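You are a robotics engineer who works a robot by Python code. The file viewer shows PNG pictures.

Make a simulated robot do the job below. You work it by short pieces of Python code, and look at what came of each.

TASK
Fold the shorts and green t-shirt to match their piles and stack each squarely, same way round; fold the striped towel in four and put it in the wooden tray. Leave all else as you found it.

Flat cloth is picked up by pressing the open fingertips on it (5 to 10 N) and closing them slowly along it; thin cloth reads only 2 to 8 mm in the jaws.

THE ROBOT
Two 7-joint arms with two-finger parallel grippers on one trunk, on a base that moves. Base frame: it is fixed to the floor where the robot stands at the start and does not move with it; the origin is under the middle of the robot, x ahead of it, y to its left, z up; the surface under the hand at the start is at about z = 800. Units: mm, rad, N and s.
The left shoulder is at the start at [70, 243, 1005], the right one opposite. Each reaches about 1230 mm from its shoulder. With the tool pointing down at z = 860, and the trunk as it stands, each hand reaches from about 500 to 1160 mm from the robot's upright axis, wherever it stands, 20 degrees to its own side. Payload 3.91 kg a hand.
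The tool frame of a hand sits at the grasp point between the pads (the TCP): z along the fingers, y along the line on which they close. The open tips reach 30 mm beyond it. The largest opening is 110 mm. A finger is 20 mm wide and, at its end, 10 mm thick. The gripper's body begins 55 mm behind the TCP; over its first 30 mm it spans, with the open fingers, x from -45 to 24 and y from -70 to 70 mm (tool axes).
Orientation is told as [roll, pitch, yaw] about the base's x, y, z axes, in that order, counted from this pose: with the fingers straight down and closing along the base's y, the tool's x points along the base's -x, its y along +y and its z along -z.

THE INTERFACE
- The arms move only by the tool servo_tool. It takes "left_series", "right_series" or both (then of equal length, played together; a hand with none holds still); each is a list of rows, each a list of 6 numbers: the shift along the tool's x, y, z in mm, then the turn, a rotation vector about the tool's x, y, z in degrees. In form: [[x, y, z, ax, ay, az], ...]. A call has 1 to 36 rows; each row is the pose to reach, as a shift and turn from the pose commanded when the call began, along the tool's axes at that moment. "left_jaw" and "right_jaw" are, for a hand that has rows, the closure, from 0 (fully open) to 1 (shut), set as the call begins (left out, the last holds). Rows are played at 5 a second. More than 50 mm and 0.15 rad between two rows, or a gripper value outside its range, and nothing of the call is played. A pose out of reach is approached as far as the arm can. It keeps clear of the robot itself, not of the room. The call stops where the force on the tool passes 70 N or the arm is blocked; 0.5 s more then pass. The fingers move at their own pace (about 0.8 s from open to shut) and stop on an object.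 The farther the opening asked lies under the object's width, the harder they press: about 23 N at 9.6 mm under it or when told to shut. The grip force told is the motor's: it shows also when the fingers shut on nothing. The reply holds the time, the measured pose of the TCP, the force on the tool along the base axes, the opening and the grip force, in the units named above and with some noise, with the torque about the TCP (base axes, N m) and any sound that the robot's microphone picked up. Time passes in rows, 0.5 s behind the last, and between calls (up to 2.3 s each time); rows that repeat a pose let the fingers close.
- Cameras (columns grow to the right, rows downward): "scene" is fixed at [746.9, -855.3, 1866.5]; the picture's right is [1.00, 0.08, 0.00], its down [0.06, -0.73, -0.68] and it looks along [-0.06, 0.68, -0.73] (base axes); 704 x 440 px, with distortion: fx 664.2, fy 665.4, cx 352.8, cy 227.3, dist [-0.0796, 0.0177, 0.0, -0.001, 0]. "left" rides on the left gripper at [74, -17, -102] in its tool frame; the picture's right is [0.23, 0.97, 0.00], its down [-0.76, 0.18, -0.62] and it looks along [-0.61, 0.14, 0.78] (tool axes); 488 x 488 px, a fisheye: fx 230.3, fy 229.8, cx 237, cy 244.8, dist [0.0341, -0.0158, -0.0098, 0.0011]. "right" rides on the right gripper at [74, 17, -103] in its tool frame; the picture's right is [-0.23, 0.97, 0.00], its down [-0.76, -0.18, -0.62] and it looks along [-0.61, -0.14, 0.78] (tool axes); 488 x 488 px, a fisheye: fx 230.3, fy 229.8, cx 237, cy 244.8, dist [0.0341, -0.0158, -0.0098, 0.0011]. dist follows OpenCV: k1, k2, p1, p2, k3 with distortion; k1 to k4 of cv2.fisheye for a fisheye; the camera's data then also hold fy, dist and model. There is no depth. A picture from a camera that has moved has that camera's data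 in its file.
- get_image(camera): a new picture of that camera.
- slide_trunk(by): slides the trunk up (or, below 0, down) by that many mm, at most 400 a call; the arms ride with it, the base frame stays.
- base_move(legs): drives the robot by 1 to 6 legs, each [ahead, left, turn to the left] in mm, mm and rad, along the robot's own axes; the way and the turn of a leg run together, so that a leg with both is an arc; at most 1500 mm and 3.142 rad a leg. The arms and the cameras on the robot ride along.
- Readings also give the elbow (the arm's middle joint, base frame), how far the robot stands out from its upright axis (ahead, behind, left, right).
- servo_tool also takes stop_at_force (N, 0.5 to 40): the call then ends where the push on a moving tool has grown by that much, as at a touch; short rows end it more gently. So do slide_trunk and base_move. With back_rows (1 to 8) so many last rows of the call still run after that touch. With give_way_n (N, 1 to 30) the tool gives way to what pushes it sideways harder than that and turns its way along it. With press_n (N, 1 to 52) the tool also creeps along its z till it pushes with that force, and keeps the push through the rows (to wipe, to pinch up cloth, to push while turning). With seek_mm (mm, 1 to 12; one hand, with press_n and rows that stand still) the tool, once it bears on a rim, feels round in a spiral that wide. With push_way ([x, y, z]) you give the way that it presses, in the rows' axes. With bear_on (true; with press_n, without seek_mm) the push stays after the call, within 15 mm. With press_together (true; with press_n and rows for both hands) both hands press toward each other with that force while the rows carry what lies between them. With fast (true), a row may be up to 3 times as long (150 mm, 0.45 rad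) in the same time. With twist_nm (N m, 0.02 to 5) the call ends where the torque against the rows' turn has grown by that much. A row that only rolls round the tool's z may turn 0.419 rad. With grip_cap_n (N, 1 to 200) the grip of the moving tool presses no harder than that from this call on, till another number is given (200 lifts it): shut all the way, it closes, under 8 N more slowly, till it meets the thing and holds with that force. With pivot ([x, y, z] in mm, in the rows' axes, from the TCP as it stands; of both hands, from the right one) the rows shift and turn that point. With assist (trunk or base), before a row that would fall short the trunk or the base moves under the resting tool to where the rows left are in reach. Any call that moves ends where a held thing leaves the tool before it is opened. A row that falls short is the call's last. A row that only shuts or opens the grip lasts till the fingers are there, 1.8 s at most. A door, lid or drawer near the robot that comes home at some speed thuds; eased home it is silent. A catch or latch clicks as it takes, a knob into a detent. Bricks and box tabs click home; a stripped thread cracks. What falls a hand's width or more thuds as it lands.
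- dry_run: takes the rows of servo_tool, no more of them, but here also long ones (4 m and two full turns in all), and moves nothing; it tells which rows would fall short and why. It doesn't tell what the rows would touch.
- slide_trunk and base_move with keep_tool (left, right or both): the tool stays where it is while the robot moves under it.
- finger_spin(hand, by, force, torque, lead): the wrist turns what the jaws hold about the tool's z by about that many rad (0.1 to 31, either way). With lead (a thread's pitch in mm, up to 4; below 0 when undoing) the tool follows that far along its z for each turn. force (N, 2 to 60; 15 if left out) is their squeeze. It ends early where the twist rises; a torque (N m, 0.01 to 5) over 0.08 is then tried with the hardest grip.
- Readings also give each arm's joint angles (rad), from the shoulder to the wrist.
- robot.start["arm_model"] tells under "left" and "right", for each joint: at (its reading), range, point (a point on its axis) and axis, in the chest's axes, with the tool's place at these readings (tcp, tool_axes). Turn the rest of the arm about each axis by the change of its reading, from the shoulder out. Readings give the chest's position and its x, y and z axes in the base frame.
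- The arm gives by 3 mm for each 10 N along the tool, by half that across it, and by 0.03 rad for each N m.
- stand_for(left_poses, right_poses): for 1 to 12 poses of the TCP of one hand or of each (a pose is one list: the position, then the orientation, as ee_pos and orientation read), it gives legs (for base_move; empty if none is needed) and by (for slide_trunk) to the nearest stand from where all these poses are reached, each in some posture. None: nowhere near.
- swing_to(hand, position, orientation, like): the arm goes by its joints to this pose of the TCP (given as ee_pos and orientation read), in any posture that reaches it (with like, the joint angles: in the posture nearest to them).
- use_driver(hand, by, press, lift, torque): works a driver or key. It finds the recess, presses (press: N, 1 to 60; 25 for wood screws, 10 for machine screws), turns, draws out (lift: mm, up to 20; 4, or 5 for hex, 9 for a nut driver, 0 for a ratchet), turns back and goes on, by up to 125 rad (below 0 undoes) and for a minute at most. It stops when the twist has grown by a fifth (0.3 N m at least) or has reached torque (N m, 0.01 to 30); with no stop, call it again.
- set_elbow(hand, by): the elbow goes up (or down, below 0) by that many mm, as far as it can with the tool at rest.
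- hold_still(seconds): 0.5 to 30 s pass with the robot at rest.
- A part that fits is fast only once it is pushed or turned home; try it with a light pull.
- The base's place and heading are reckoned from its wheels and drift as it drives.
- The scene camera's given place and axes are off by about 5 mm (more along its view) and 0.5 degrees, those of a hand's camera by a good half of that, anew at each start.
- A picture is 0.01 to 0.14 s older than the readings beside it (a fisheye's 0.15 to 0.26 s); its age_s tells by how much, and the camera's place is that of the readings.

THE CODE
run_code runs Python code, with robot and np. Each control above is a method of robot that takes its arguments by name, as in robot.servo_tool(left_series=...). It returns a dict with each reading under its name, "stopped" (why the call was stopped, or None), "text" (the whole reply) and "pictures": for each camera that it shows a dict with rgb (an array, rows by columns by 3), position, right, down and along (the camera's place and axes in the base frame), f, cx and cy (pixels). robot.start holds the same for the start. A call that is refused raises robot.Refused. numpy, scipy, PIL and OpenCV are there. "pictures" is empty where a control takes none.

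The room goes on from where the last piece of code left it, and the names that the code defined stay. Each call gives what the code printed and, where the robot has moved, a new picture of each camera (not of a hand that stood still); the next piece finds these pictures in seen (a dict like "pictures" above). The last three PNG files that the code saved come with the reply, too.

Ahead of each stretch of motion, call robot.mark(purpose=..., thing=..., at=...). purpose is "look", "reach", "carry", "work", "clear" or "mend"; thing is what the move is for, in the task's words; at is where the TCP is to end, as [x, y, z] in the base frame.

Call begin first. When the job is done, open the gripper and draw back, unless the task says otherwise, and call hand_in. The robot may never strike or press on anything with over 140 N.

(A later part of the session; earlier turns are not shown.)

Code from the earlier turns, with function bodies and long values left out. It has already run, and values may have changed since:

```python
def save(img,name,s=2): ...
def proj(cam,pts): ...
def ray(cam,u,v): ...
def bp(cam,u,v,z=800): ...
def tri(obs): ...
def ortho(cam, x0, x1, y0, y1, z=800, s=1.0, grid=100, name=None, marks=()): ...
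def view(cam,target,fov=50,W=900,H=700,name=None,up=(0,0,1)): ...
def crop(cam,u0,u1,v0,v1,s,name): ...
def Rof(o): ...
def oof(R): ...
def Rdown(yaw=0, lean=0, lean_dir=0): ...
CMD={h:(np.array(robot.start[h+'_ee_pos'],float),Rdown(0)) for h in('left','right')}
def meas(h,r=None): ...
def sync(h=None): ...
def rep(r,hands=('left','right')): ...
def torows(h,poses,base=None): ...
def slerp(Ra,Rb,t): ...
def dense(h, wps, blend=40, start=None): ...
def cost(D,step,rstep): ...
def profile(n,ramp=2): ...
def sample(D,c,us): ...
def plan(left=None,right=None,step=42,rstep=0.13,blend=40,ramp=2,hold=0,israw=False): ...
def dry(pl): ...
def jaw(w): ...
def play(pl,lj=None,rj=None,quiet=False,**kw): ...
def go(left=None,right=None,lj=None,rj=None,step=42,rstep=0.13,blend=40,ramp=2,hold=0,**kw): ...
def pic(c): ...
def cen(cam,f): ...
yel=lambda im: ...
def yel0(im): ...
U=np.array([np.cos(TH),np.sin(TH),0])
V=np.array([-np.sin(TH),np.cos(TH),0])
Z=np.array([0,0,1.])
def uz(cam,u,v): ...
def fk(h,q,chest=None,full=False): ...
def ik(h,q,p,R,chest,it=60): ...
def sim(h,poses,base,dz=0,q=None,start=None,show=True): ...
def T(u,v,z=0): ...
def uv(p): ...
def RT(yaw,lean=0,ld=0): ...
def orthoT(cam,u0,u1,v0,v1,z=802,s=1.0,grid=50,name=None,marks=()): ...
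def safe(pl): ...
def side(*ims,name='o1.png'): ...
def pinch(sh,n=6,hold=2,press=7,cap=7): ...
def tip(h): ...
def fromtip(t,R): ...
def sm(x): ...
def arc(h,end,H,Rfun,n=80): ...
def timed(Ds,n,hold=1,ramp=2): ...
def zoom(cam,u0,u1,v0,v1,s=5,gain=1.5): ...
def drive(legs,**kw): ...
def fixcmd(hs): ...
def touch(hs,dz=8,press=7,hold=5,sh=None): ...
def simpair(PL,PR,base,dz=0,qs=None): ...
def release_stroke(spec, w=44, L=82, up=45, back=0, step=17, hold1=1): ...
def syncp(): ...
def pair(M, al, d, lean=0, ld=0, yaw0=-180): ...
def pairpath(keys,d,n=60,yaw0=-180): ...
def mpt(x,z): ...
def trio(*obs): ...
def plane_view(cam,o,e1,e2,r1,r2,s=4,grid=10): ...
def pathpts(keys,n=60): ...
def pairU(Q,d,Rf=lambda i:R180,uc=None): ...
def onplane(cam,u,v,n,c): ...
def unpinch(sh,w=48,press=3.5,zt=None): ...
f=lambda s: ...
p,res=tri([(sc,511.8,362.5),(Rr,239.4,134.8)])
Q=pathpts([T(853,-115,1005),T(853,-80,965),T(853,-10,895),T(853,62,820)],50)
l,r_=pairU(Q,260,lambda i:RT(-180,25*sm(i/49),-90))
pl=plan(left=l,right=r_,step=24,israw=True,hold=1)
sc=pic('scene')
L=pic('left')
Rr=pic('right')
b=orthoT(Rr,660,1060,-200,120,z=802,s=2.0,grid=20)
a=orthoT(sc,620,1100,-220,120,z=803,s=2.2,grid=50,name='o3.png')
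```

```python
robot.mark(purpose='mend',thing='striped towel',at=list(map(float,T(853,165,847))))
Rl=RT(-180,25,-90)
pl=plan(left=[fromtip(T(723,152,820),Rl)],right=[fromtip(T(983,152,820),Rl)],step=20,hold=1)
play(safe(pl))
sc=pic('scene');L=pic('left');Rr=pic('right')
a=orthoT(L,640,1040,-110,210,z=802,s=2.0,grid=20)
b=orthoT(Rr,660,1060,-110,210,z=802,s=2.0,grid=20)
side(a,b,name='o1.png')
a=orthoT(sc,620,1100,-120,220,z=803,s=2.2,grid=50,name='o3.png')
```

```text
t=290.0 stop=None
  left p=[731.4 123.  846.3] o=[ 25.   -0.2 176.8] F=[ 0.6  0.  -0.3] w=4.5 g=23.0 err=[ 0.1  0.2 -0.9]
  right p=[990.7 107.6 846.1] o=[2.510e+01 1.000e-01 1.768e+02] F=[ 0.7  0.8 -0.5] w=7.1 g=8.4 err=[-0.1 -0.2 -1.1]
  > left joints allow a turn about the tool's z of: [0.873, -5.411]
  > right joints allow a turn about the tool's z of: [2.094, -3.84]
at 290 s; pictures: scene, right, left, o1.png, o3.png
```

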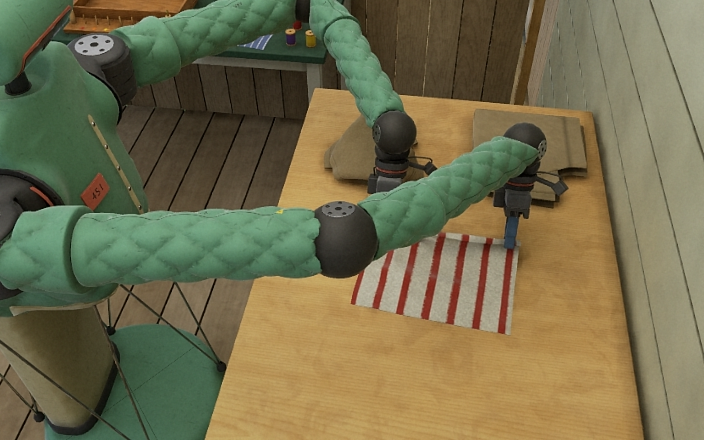

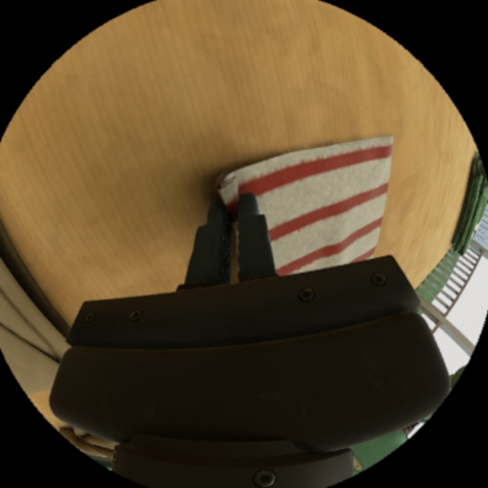

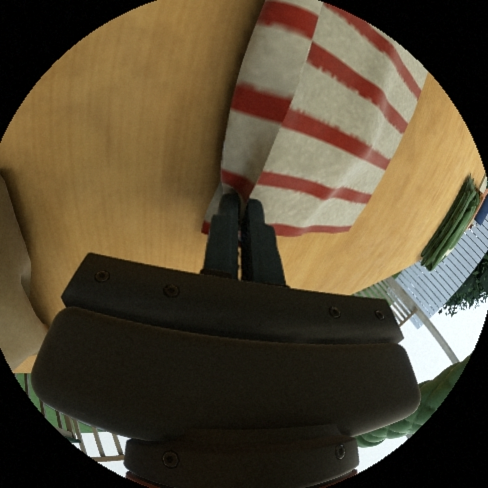

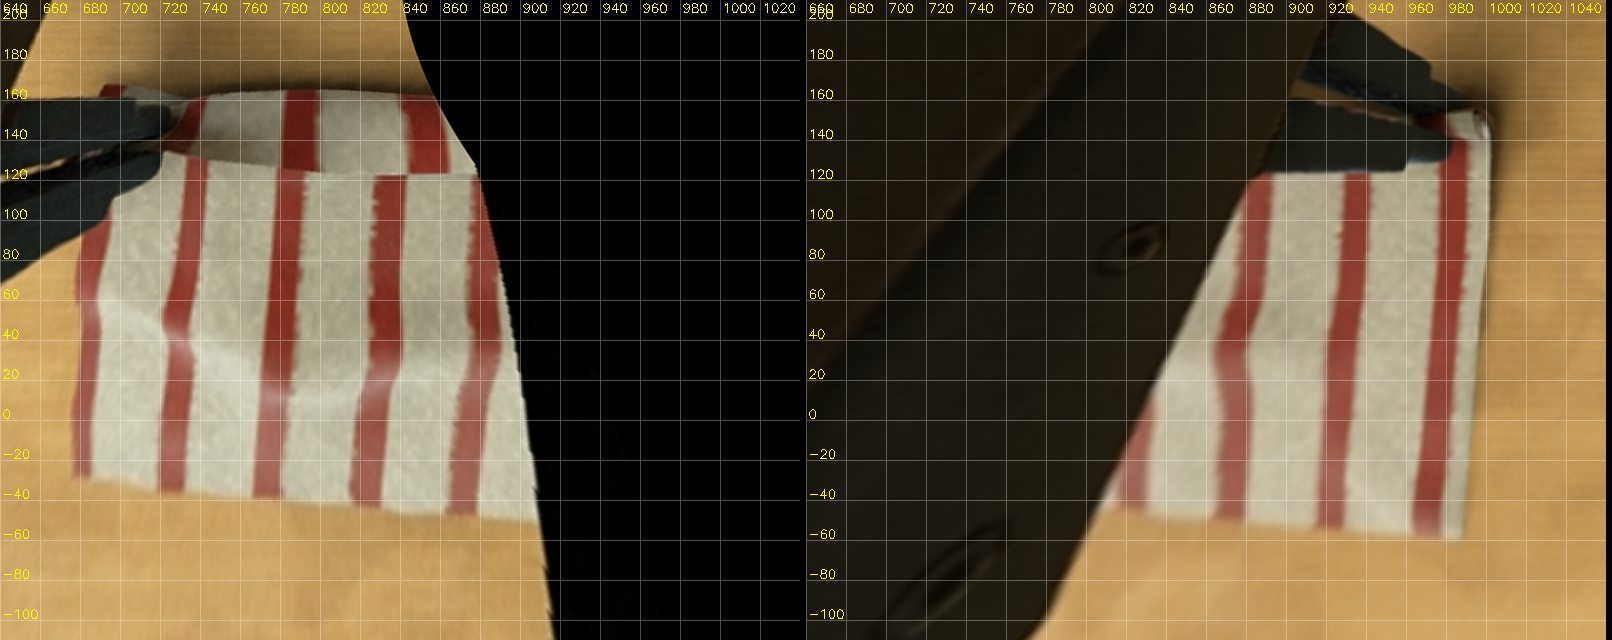

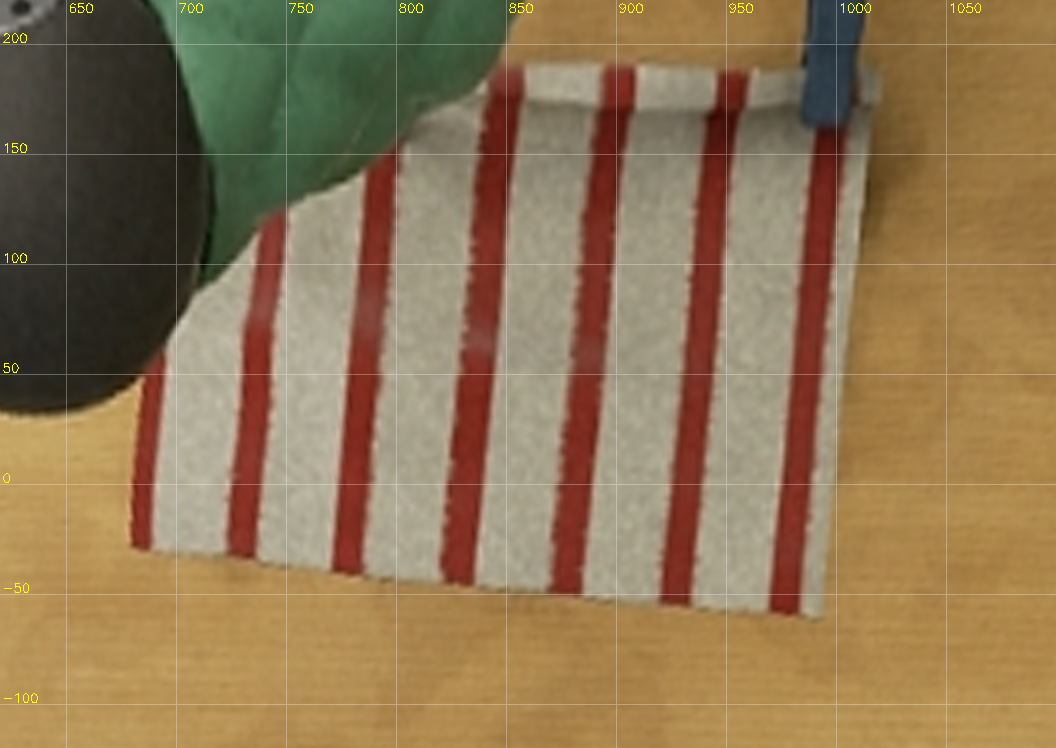

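```python
side(zoom(Rr,200,400,120,240,7,1.4),name='o1.png')
side(zoom(L,190,430,0,260,4,1.2),name='o2.png')
crop(sc,400,540,215,345,7,'o3.png')
```

```text
at 290 s; pictures: o1.png, o2.png, o3.png
```

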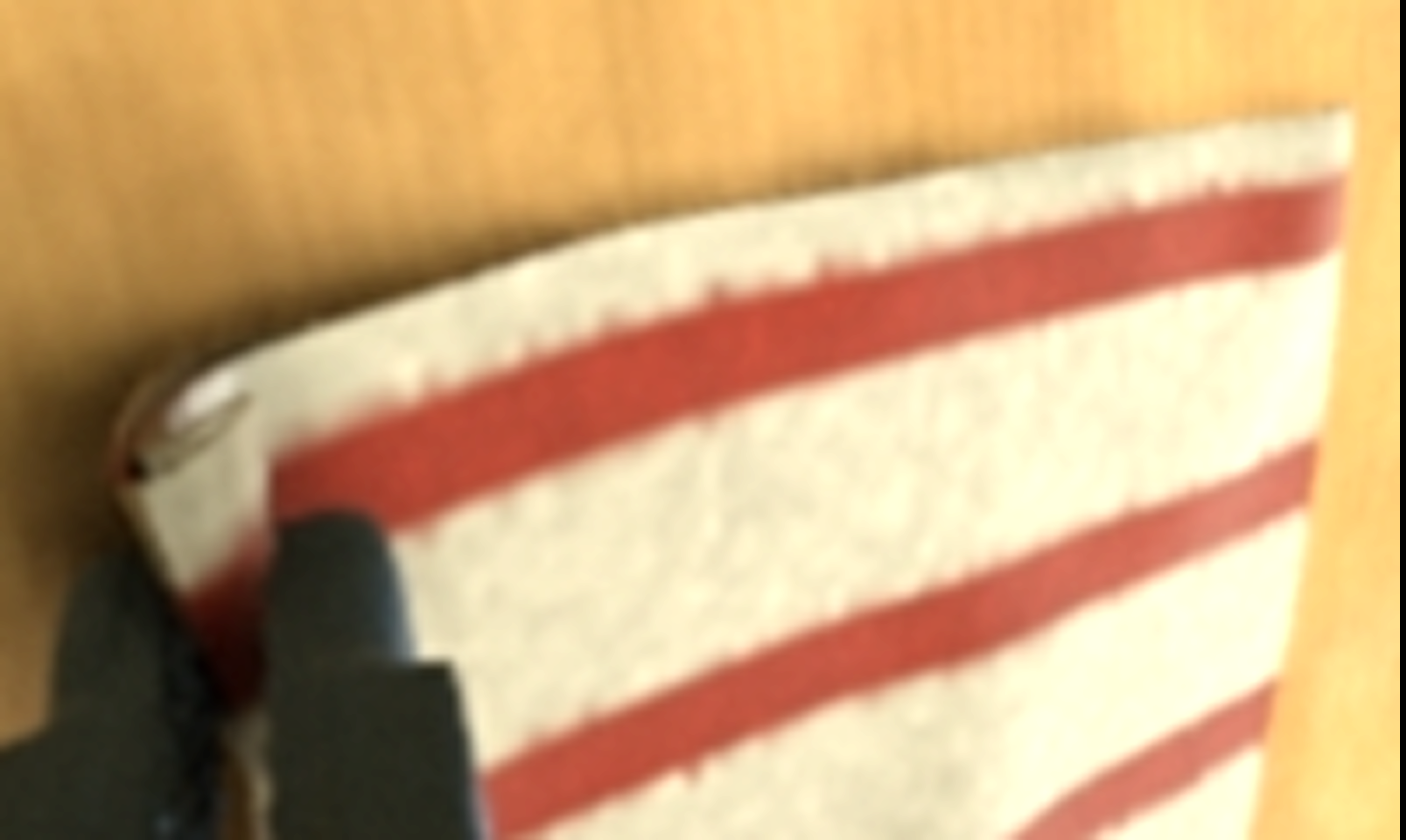

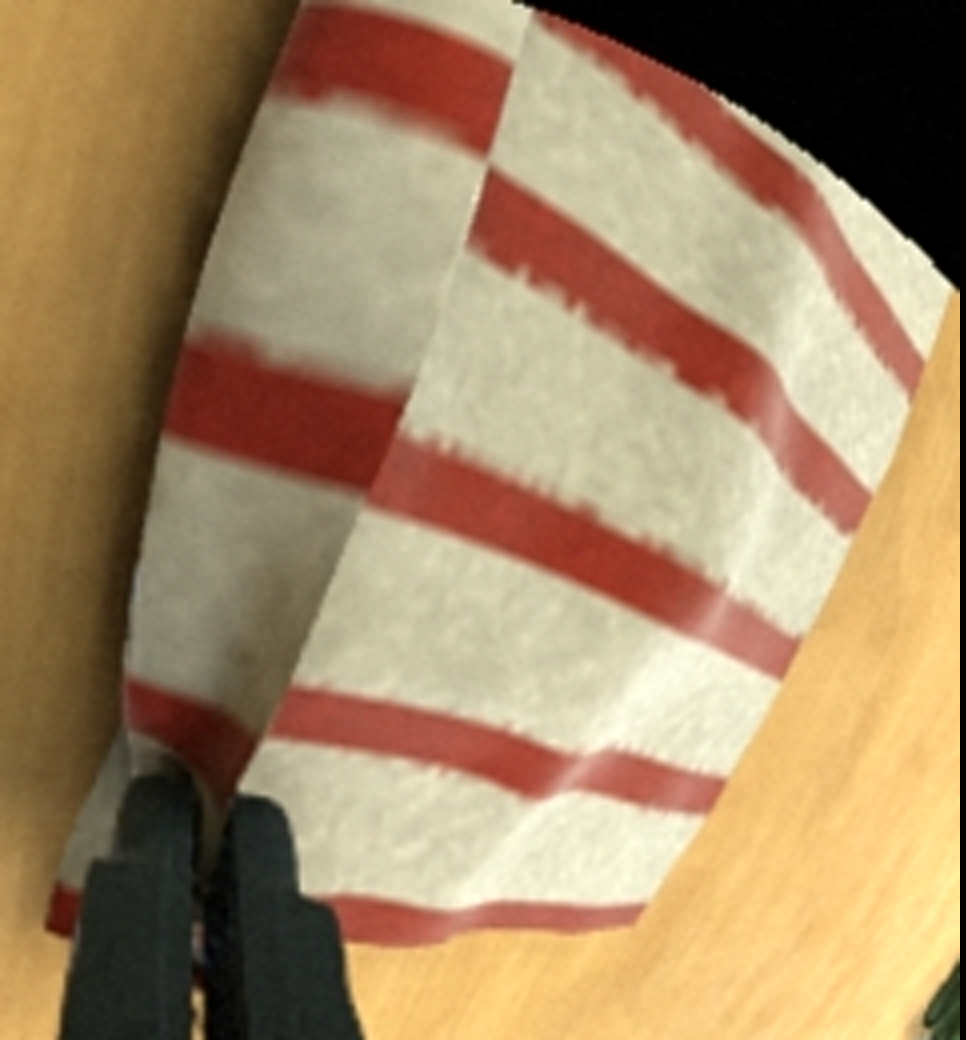

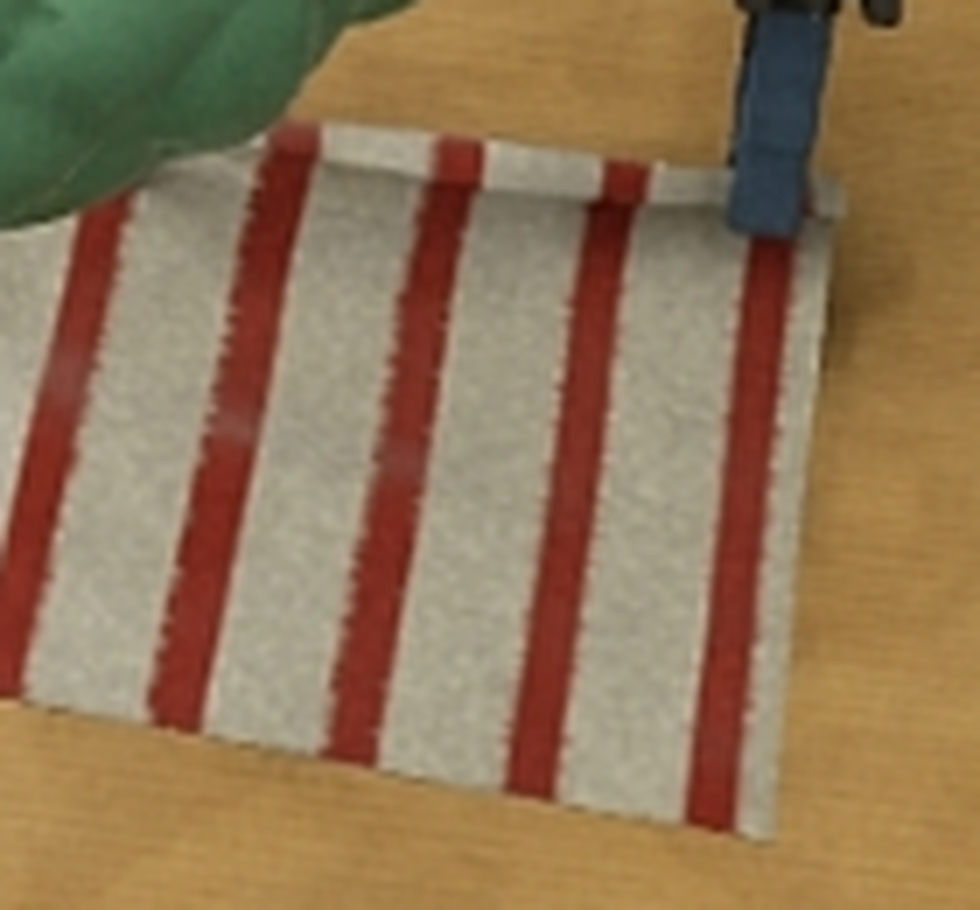

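```python
Re=RT(-186)
robot.mark(purpose='mend',thing='striped towel',at=list(map(float,T(837,-14,875))))
tl,tr=tip('left'),tip('right');zt=Rl[:,2]
p1=plan(left=[CMD['left']],right=[CMD['right']],ramp=0,hold=1)
p2=plan(left=[fromtip(tl-zt*45+Z*15,Rl),fromtip(T(712,80,885),RT(-183,12,-90)),fromtip(T(703,0,845),Re)],
        right=[fromtip(tr-zt*45+Z*15,Rl),fromtip(T(977,70,885),RT(-183,12,-90)),fromtip(T(971,-28,845),Re)],step=36)
play(safe({h:p1[h]+p2[h] for h in p1}),lj=46,rj=46)
sc=pic('scene');L=pic('left');Rr=pic('right')
a=orthoT(L,640,1040,-110,230,z=802,s=2.0,grid=20)
b=orthoT(Rr,660,1060,-110,230,z=802,s=2.0,grid=20)
side(a,b,name='o1.png')
```

```text
t=294.1 stop=None
  left p=[702.  -40.4 873.9] o=[  0.    0.  170.7] F=[0.2 0.2 0. ] w=45.6 g=0.1 err=[ 0.2  0.1 -1.1]
  right p=[967.8 -83.2 873.4] o=[-1.000e-01  0.000e+00  1.708e+02] F=[ 0.7  0.6 -0.2] w=46.1 g=0.1 err=[ 0.   0.6 -1.6]
  > left joints allow a turn about the tool's z of: [1.047, -4.887]
  > right joints allow a turn about the tool's z of: [1.92, -4.014]
at 294 s; pictures: scene, right, left, o1.png
```

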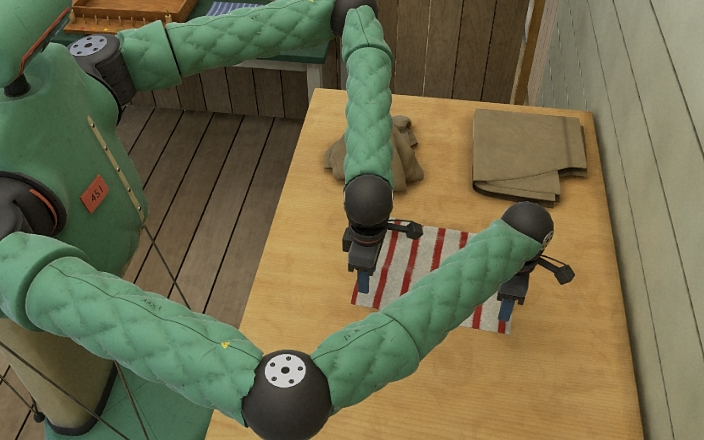

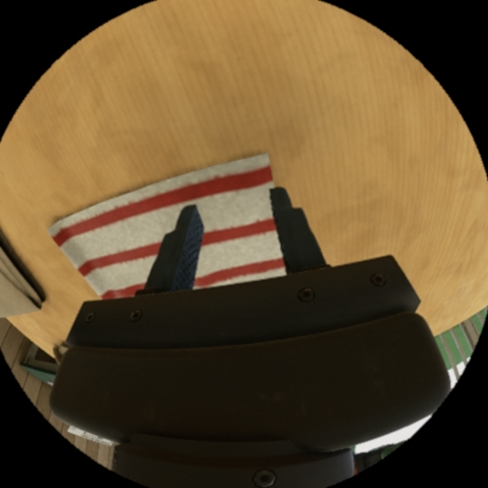

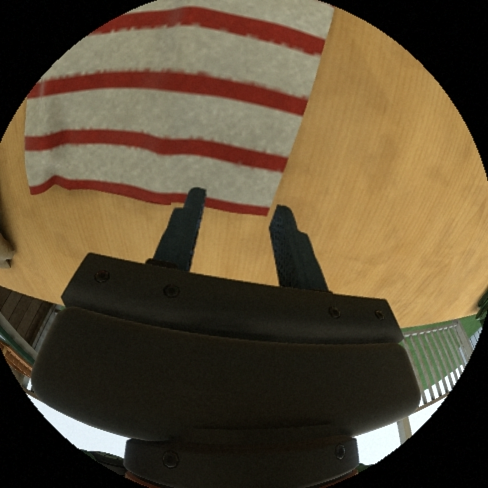

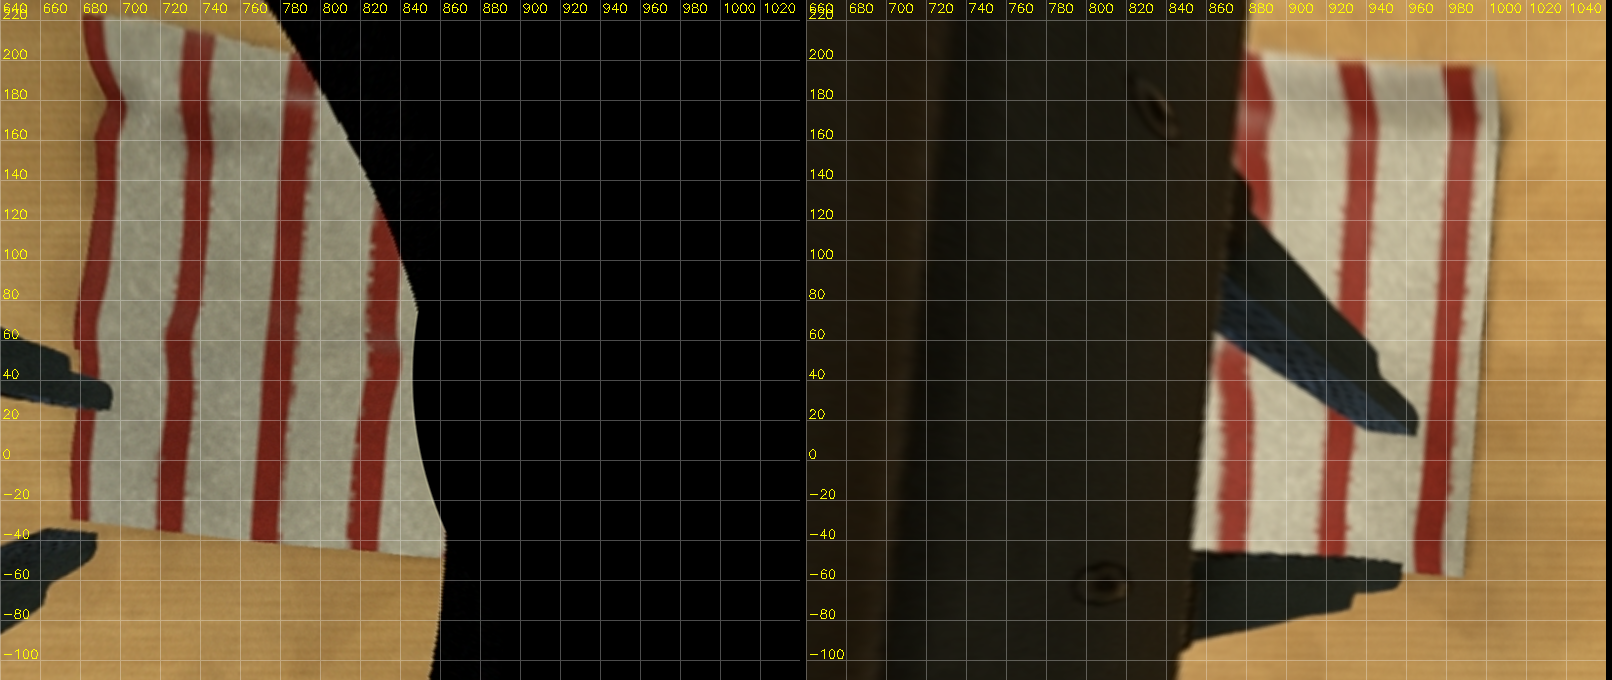

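```python
Re=RT(-185)
robot.mark(purpose='mend',thing='striped towel',at=list(map(float,T(850,167,833))))
pl=plan(left=[fromtip(T(724,176,842),Re)],right=[fromtip(T(976,155,842),Re)],step=40)
play(safe(pl),lj=44,rj=44)
sc=pic('scene');L=pic('left');Rr=pic('right')
a=orthoT(L,640,1040,-110,250,z=803,s=2.0,grid=20)
b=orthoT(Rr,660,1060,-110,250,z=803,s=2.0,grid=20)
side(a,b,name='o1.png')
a=orthoT(sc,620,1100,-120,260,z=803,s=2.2,grid=50,name='o3.png')
```

```text
t=296.5 stop=None
  left p=[733.4 134.  871.4] o=[-1.000e-01 -2.000e-01  1.718e+02] F=[ 0.1  0.4 -0.1] w=45.6 g=0.1 err=[ 0.5 -0.  -0.6]
  right p=[983.4  99.2 871. ] o=[0.000e+00 1.000e-01 1.718e+02] F=[ 0.6  0.5 -0.4] w=43.1 g=0.0 err=[ 0.1  0.6 -1. ]
  > left joints allow a turn about the tool's z of: [0.873, -5.061]
  > right joints allow a turn about the tool's z of: [1.92, -4.014]
at 297 s; pictures: scene, right, left, o1.png, o3.png
```

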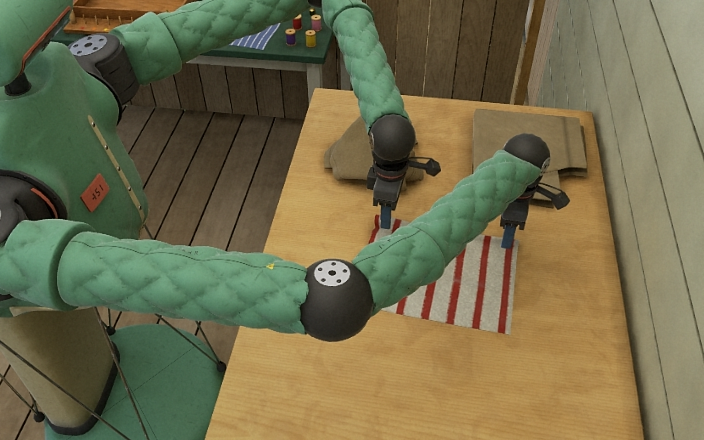

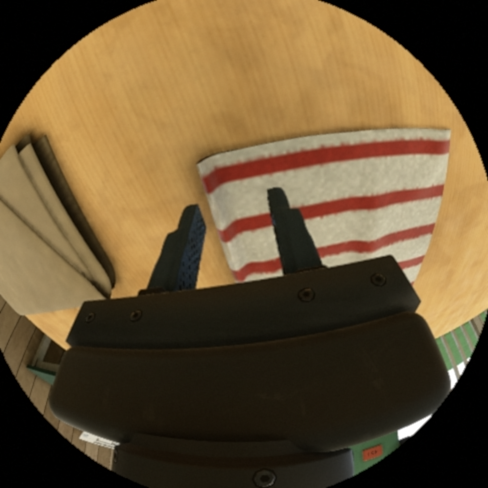

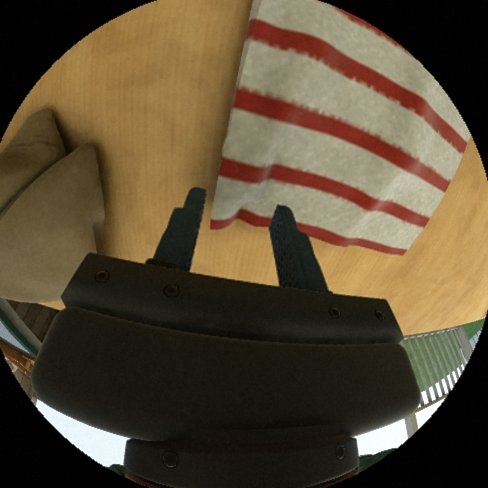

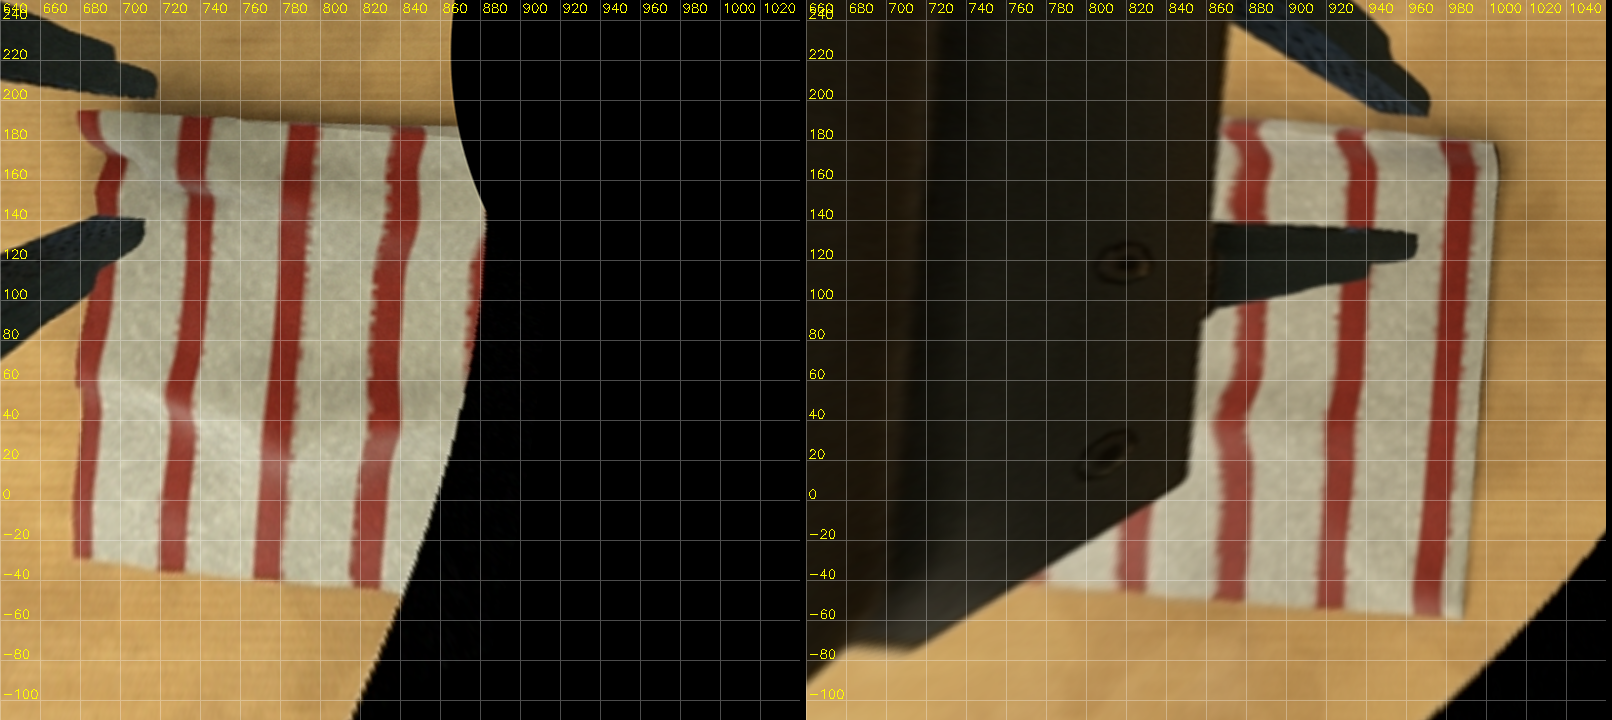

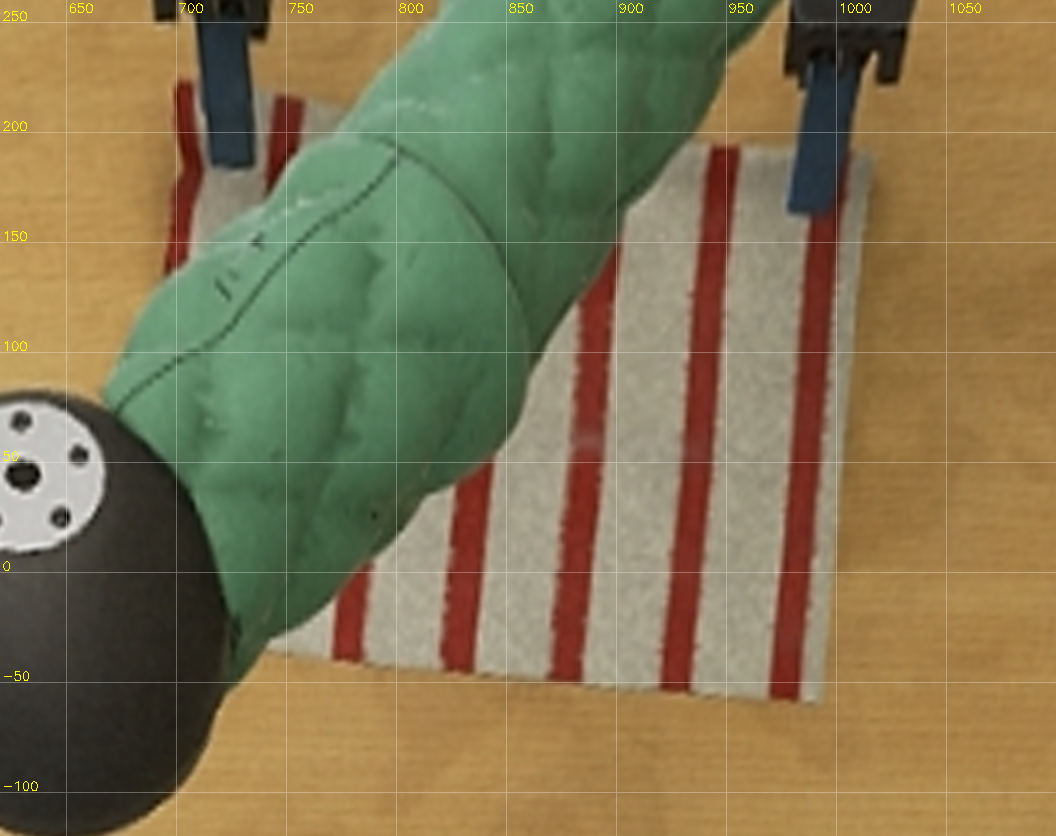

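```python
robot.mark(purpose='mend',thing='striped towel',at=list(map(float,T(850,165,833))))
go(left=[fromtip(T(723,153,832),Re),fromtip(T(723,156,817),Re),fromtip(T(724,174,810),Re)],right=[fromtip(T(975,140,828),Re),fromtip(T(975,141,816),Re),fromtip(T(976,153,810),Re)],step=14,ramp=1,blend=8)
r=touch(['left','right'],dz=6,press=4.5,hold=3)
sc=pic('scene');L=pic('left');Rr=pic('right')
a=orthoT(L,640,1040,-110,250,z=803,s=2.0,grid=20)
b=orthoT(Rr,660,1060,-110,250,z=803,s=2.0,grid=20)
side(a,b,name='o1.png')
a=orthoT(sc,620,1100,-120,260,z=803,s=2.2,grid=50,name='o3.png')
print(uv(tip('left')),uv(tip('right')))
```

```text
t=298.1 stop=None
  left p=[733.  131.5 839.5] o=[-1.000e-01 -2.000e-01  1.718e+02] F=[0.3 0.1 0.2] w=45.6 g=0.0 err=[ 0.2 -0.5 -0.5]
  right p=[983.4  96.  838.9] o=[0.000e+00 1.000e-01 1.717e+02] F=[0.8 0.3 0. ] w=43.3 g=0.1 err=[ 0.2 -0.6 -1.1]
  > left joints allow a turn about the tool's z of: [0.873, -5.061]
  > right joints allow a turn about the tool's z of: [1.92, -4.014]
t=299.3 stop=None
  left p=[732.8 132.  833. ] o=[  0.2  -0.2 171.8] F=[ 0.2 -0.6  5.5] w=42.8 g=0.3 err=[-0. -0. -1.]
  right p=[982.9  96.5 832.3] o=[  0.    0.2 171.8] F=[-0.2  0.9  6.5] w=43.1 g=0.1 err=[-0.3 -0.1 -1.7]
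  > left joints allow a turn about the tool's z of: [0.873, -5.061]
  > right joints allow a turn about the tool's z of: [1.92, -4.014]
[723.98643166 173.96403875] [975.71524295 152.9196674 ]
at 299 s; pictures: scene, right, left, o1.png, o3.png
```

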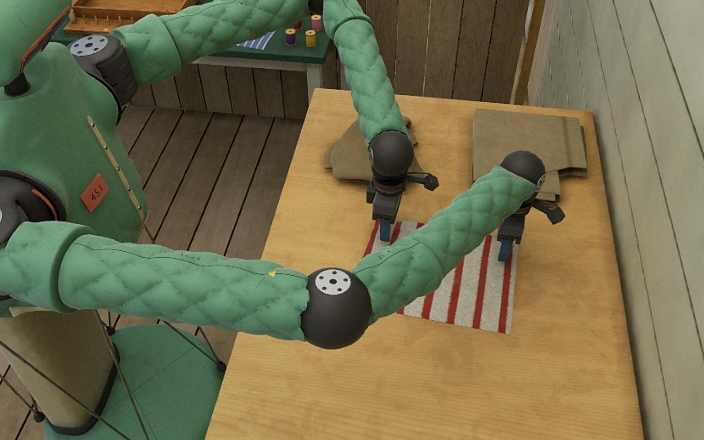

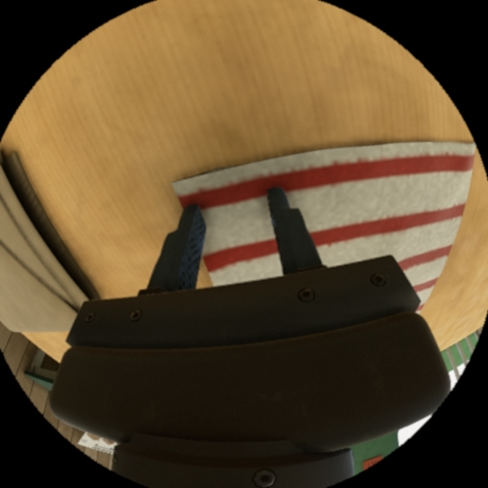

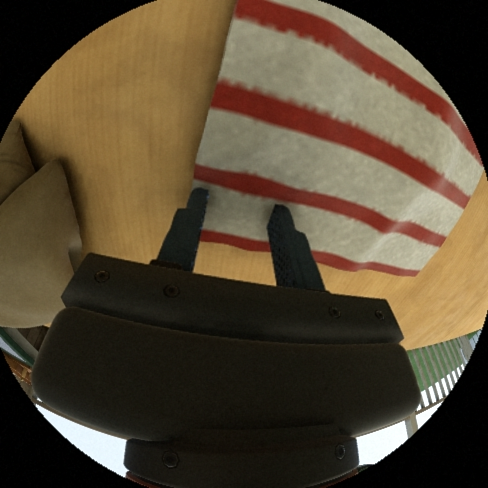

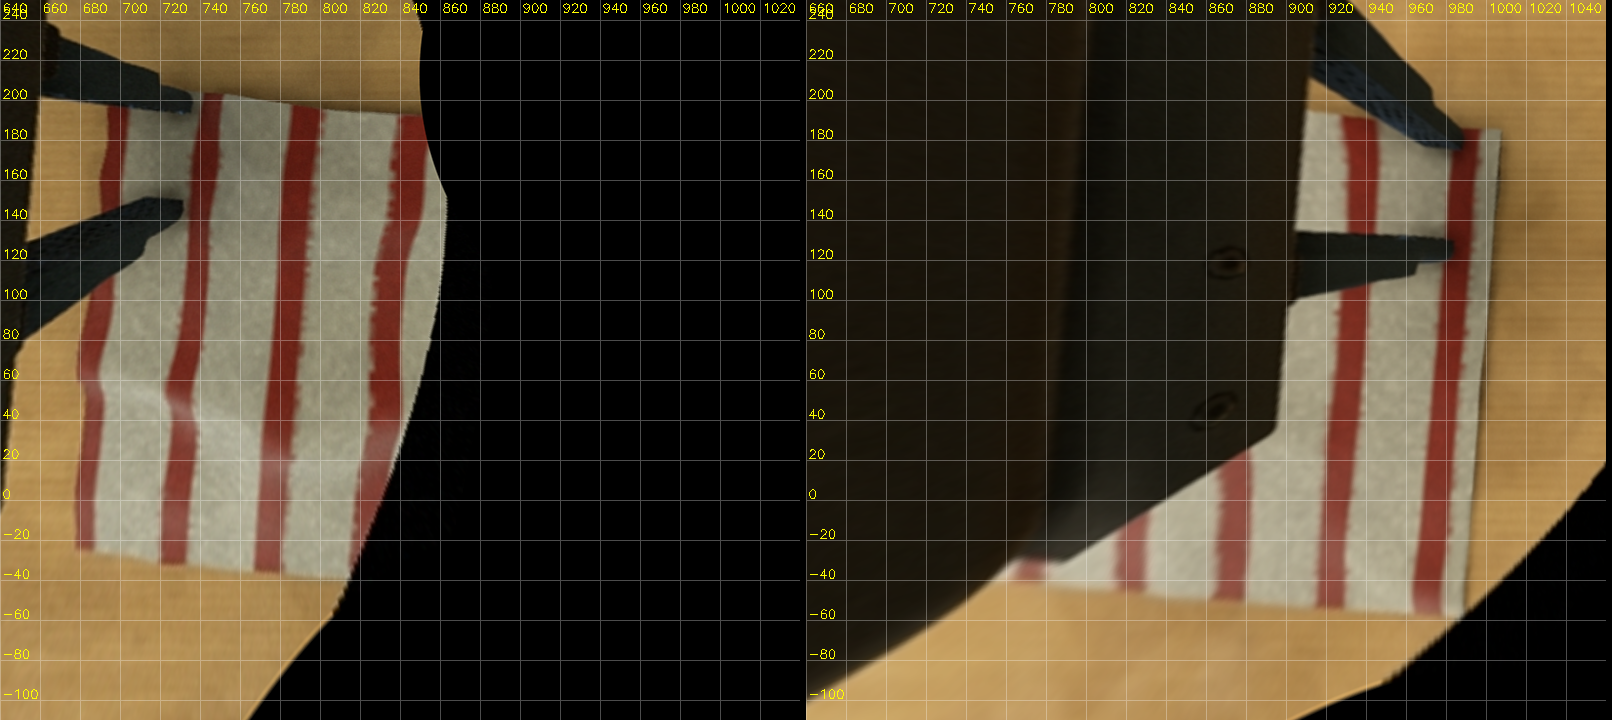

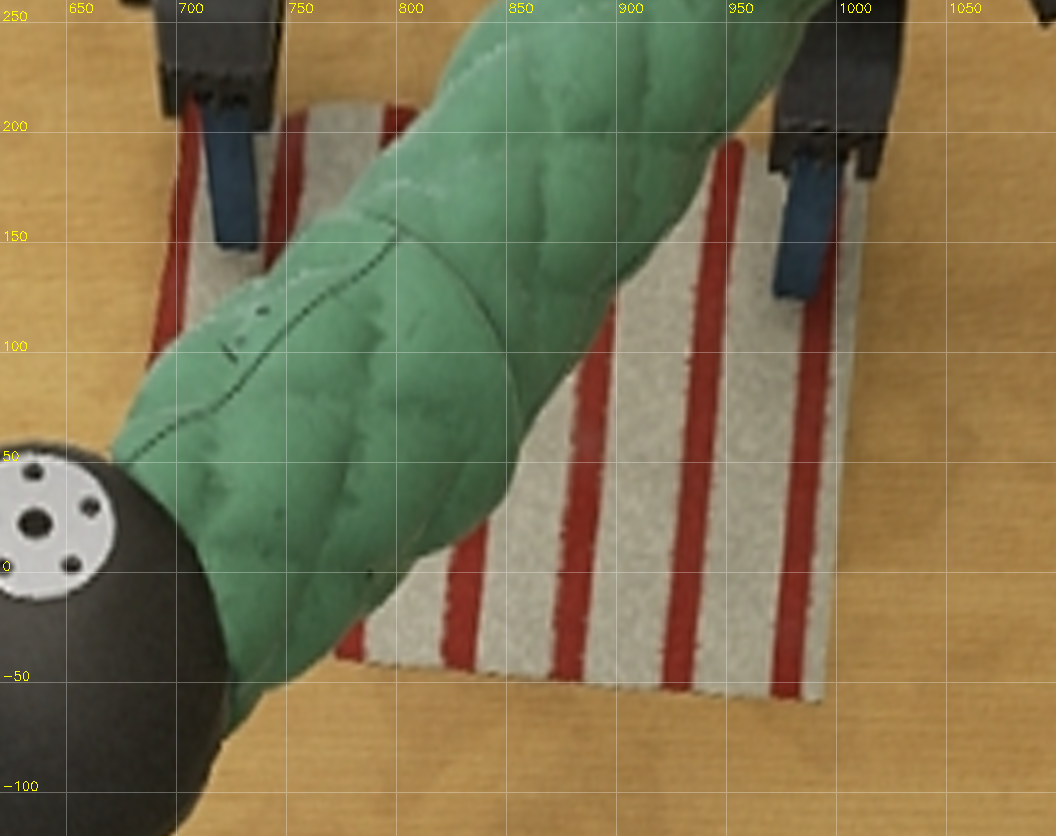

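```python
dv=T(np.sin(np.radians(5)),np.cos(np.radians(5)))
r=pinch({'left':dv*18,'right':dv*18},n=4,hold=4,press=4.5,cap=30);fixcmd(['left','right'])
L=pic('left');Rr=pic('right')
side(zoom(L,110,380,60,300,3,1.2),zoom(Rr,110,380,60,300,3,1.2),name='o2.png')
```

```text
t=301.1 stop=None
  left p=[736.2 149.5 833.4] o=[  0.    0.  171.8] F=[ 1.2 -1.2  4.6] w=4.9 g=4.5 err=[ 0.8 -0.3  0.4]
  right p=[985.9 113.9 832.5] o=[-1.000e-01  0.000e+00  1.716e+02] F=[-1.1 -0.1  4. ] w=4.6 g=2.8 err=[ 0.4 -0.4  0.2]
  > left joints allow a turn about the tool's z of: [0.873, -5.061]
  > right joints allow a turn about the tool's z of: [1.92, -4.014]
at 301 s; pictures: scene, right, left, o2.png
```

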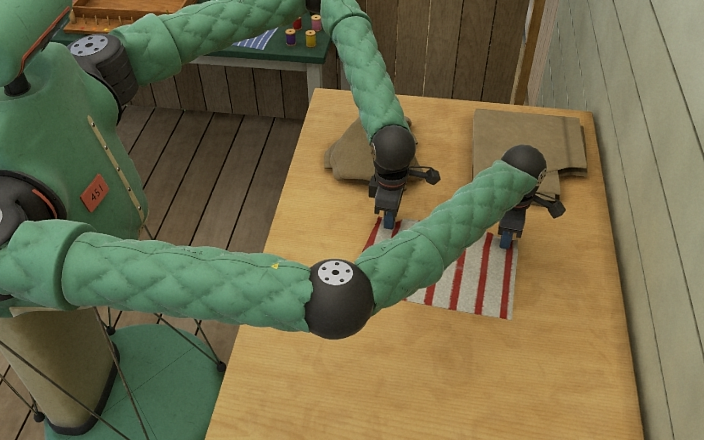

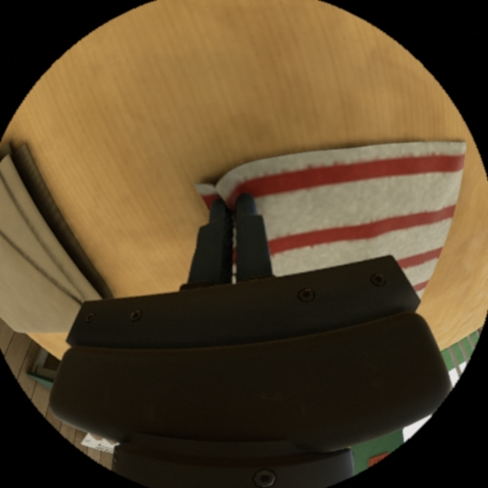

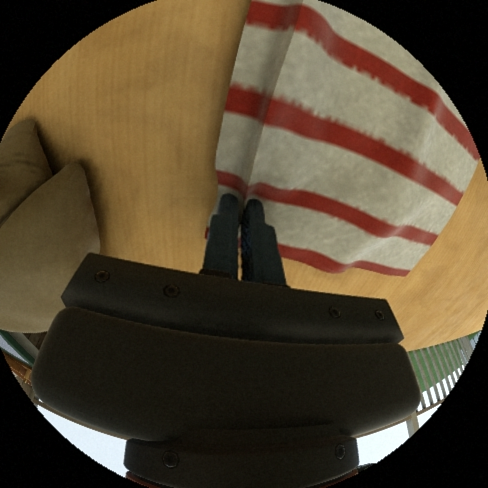

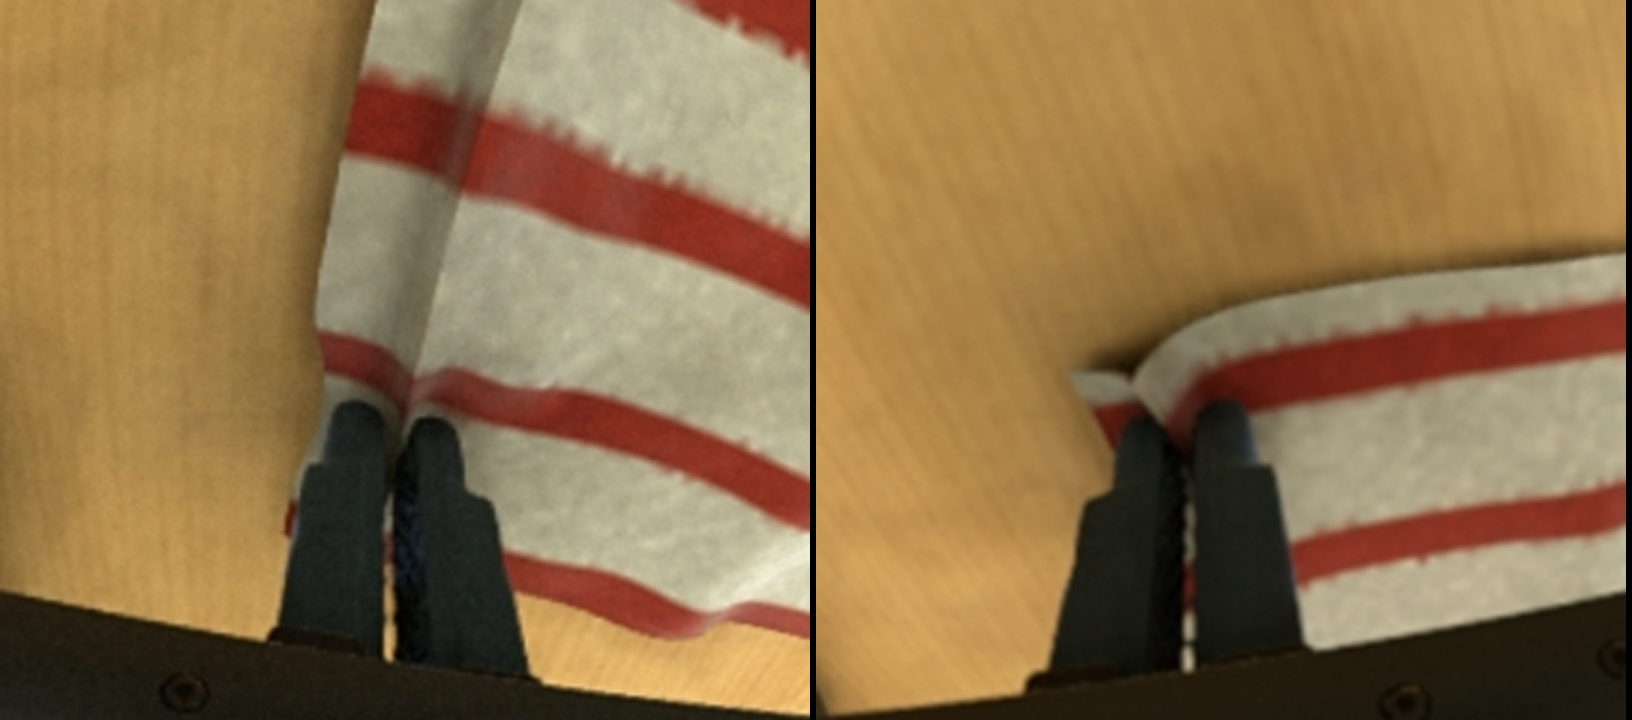

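```python
print(uv(tip('left')),uv(tip('right')))
robot.mark(purpose='mend',thing='striped towel',at=list(map(float,T(850,130,1045))))
Rq=RT(-180)
p1=plan(left=[fromtip(tip('left')+Z*8,Re)],right=[fromtip(tip('right')+Z*8,Re)],step=4,ramp=0)
p2={h:None for h in p1}
D={'left':dense('left',[fromtip(T(724,170,900),RT(-183)),fromtip(T(723,125,1015),Rq)],start=p1['left'][-1]),
   'right':dense('right',[fromtip(T(978,158,900),RT(-183)),fromtip(T(977,125,1015),Rq)],start=p1['right'][-1])}
p2=plan(**D,israw=True,step=30,hold=2)
play(safe({h:p1[h]+p2[h] for h in p1}),lj=0,rj=0,grip_cap_n=200)
sc=pic('scene');L=pic('left');Rr=pic('right')
b=plane_view(sc,T(0,125,0),U,Z,(660,1040),(760,1040),s=2.6,grid=20)
side(zoom(Rr,185,285,110,220,6.5,1.3),b,name='o1.png')
```

```text
[726.37342336 191.63073823] [977.70865433 170.46350709]
t=304.5 stop=None
  left p=[ 728.7   83.3 1044.8] o=[-1.000e-01 -2.000e-01  1.765e+02] F=[ 0.5  0.1 -0.2] w=4.8 g=3.4 err=[-0.3  0.1 -0.2]
  right p=[ 982.8   68.9 1043.8] o=[ 1.000e-01 -3.000e-01  1.768e+02] F=[ 0.2  0.7 -0.4] w=2.8 g=22.7 err=[ 0.2  0.3 -1.2]
  > left joints allow a turn about the tool's z of: [1.047, -5.236]
  > right joints allow a turn about the tool's z of: [2.094, -3.84]
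at 305 s; pictures: scene, right, left, o1.png
```

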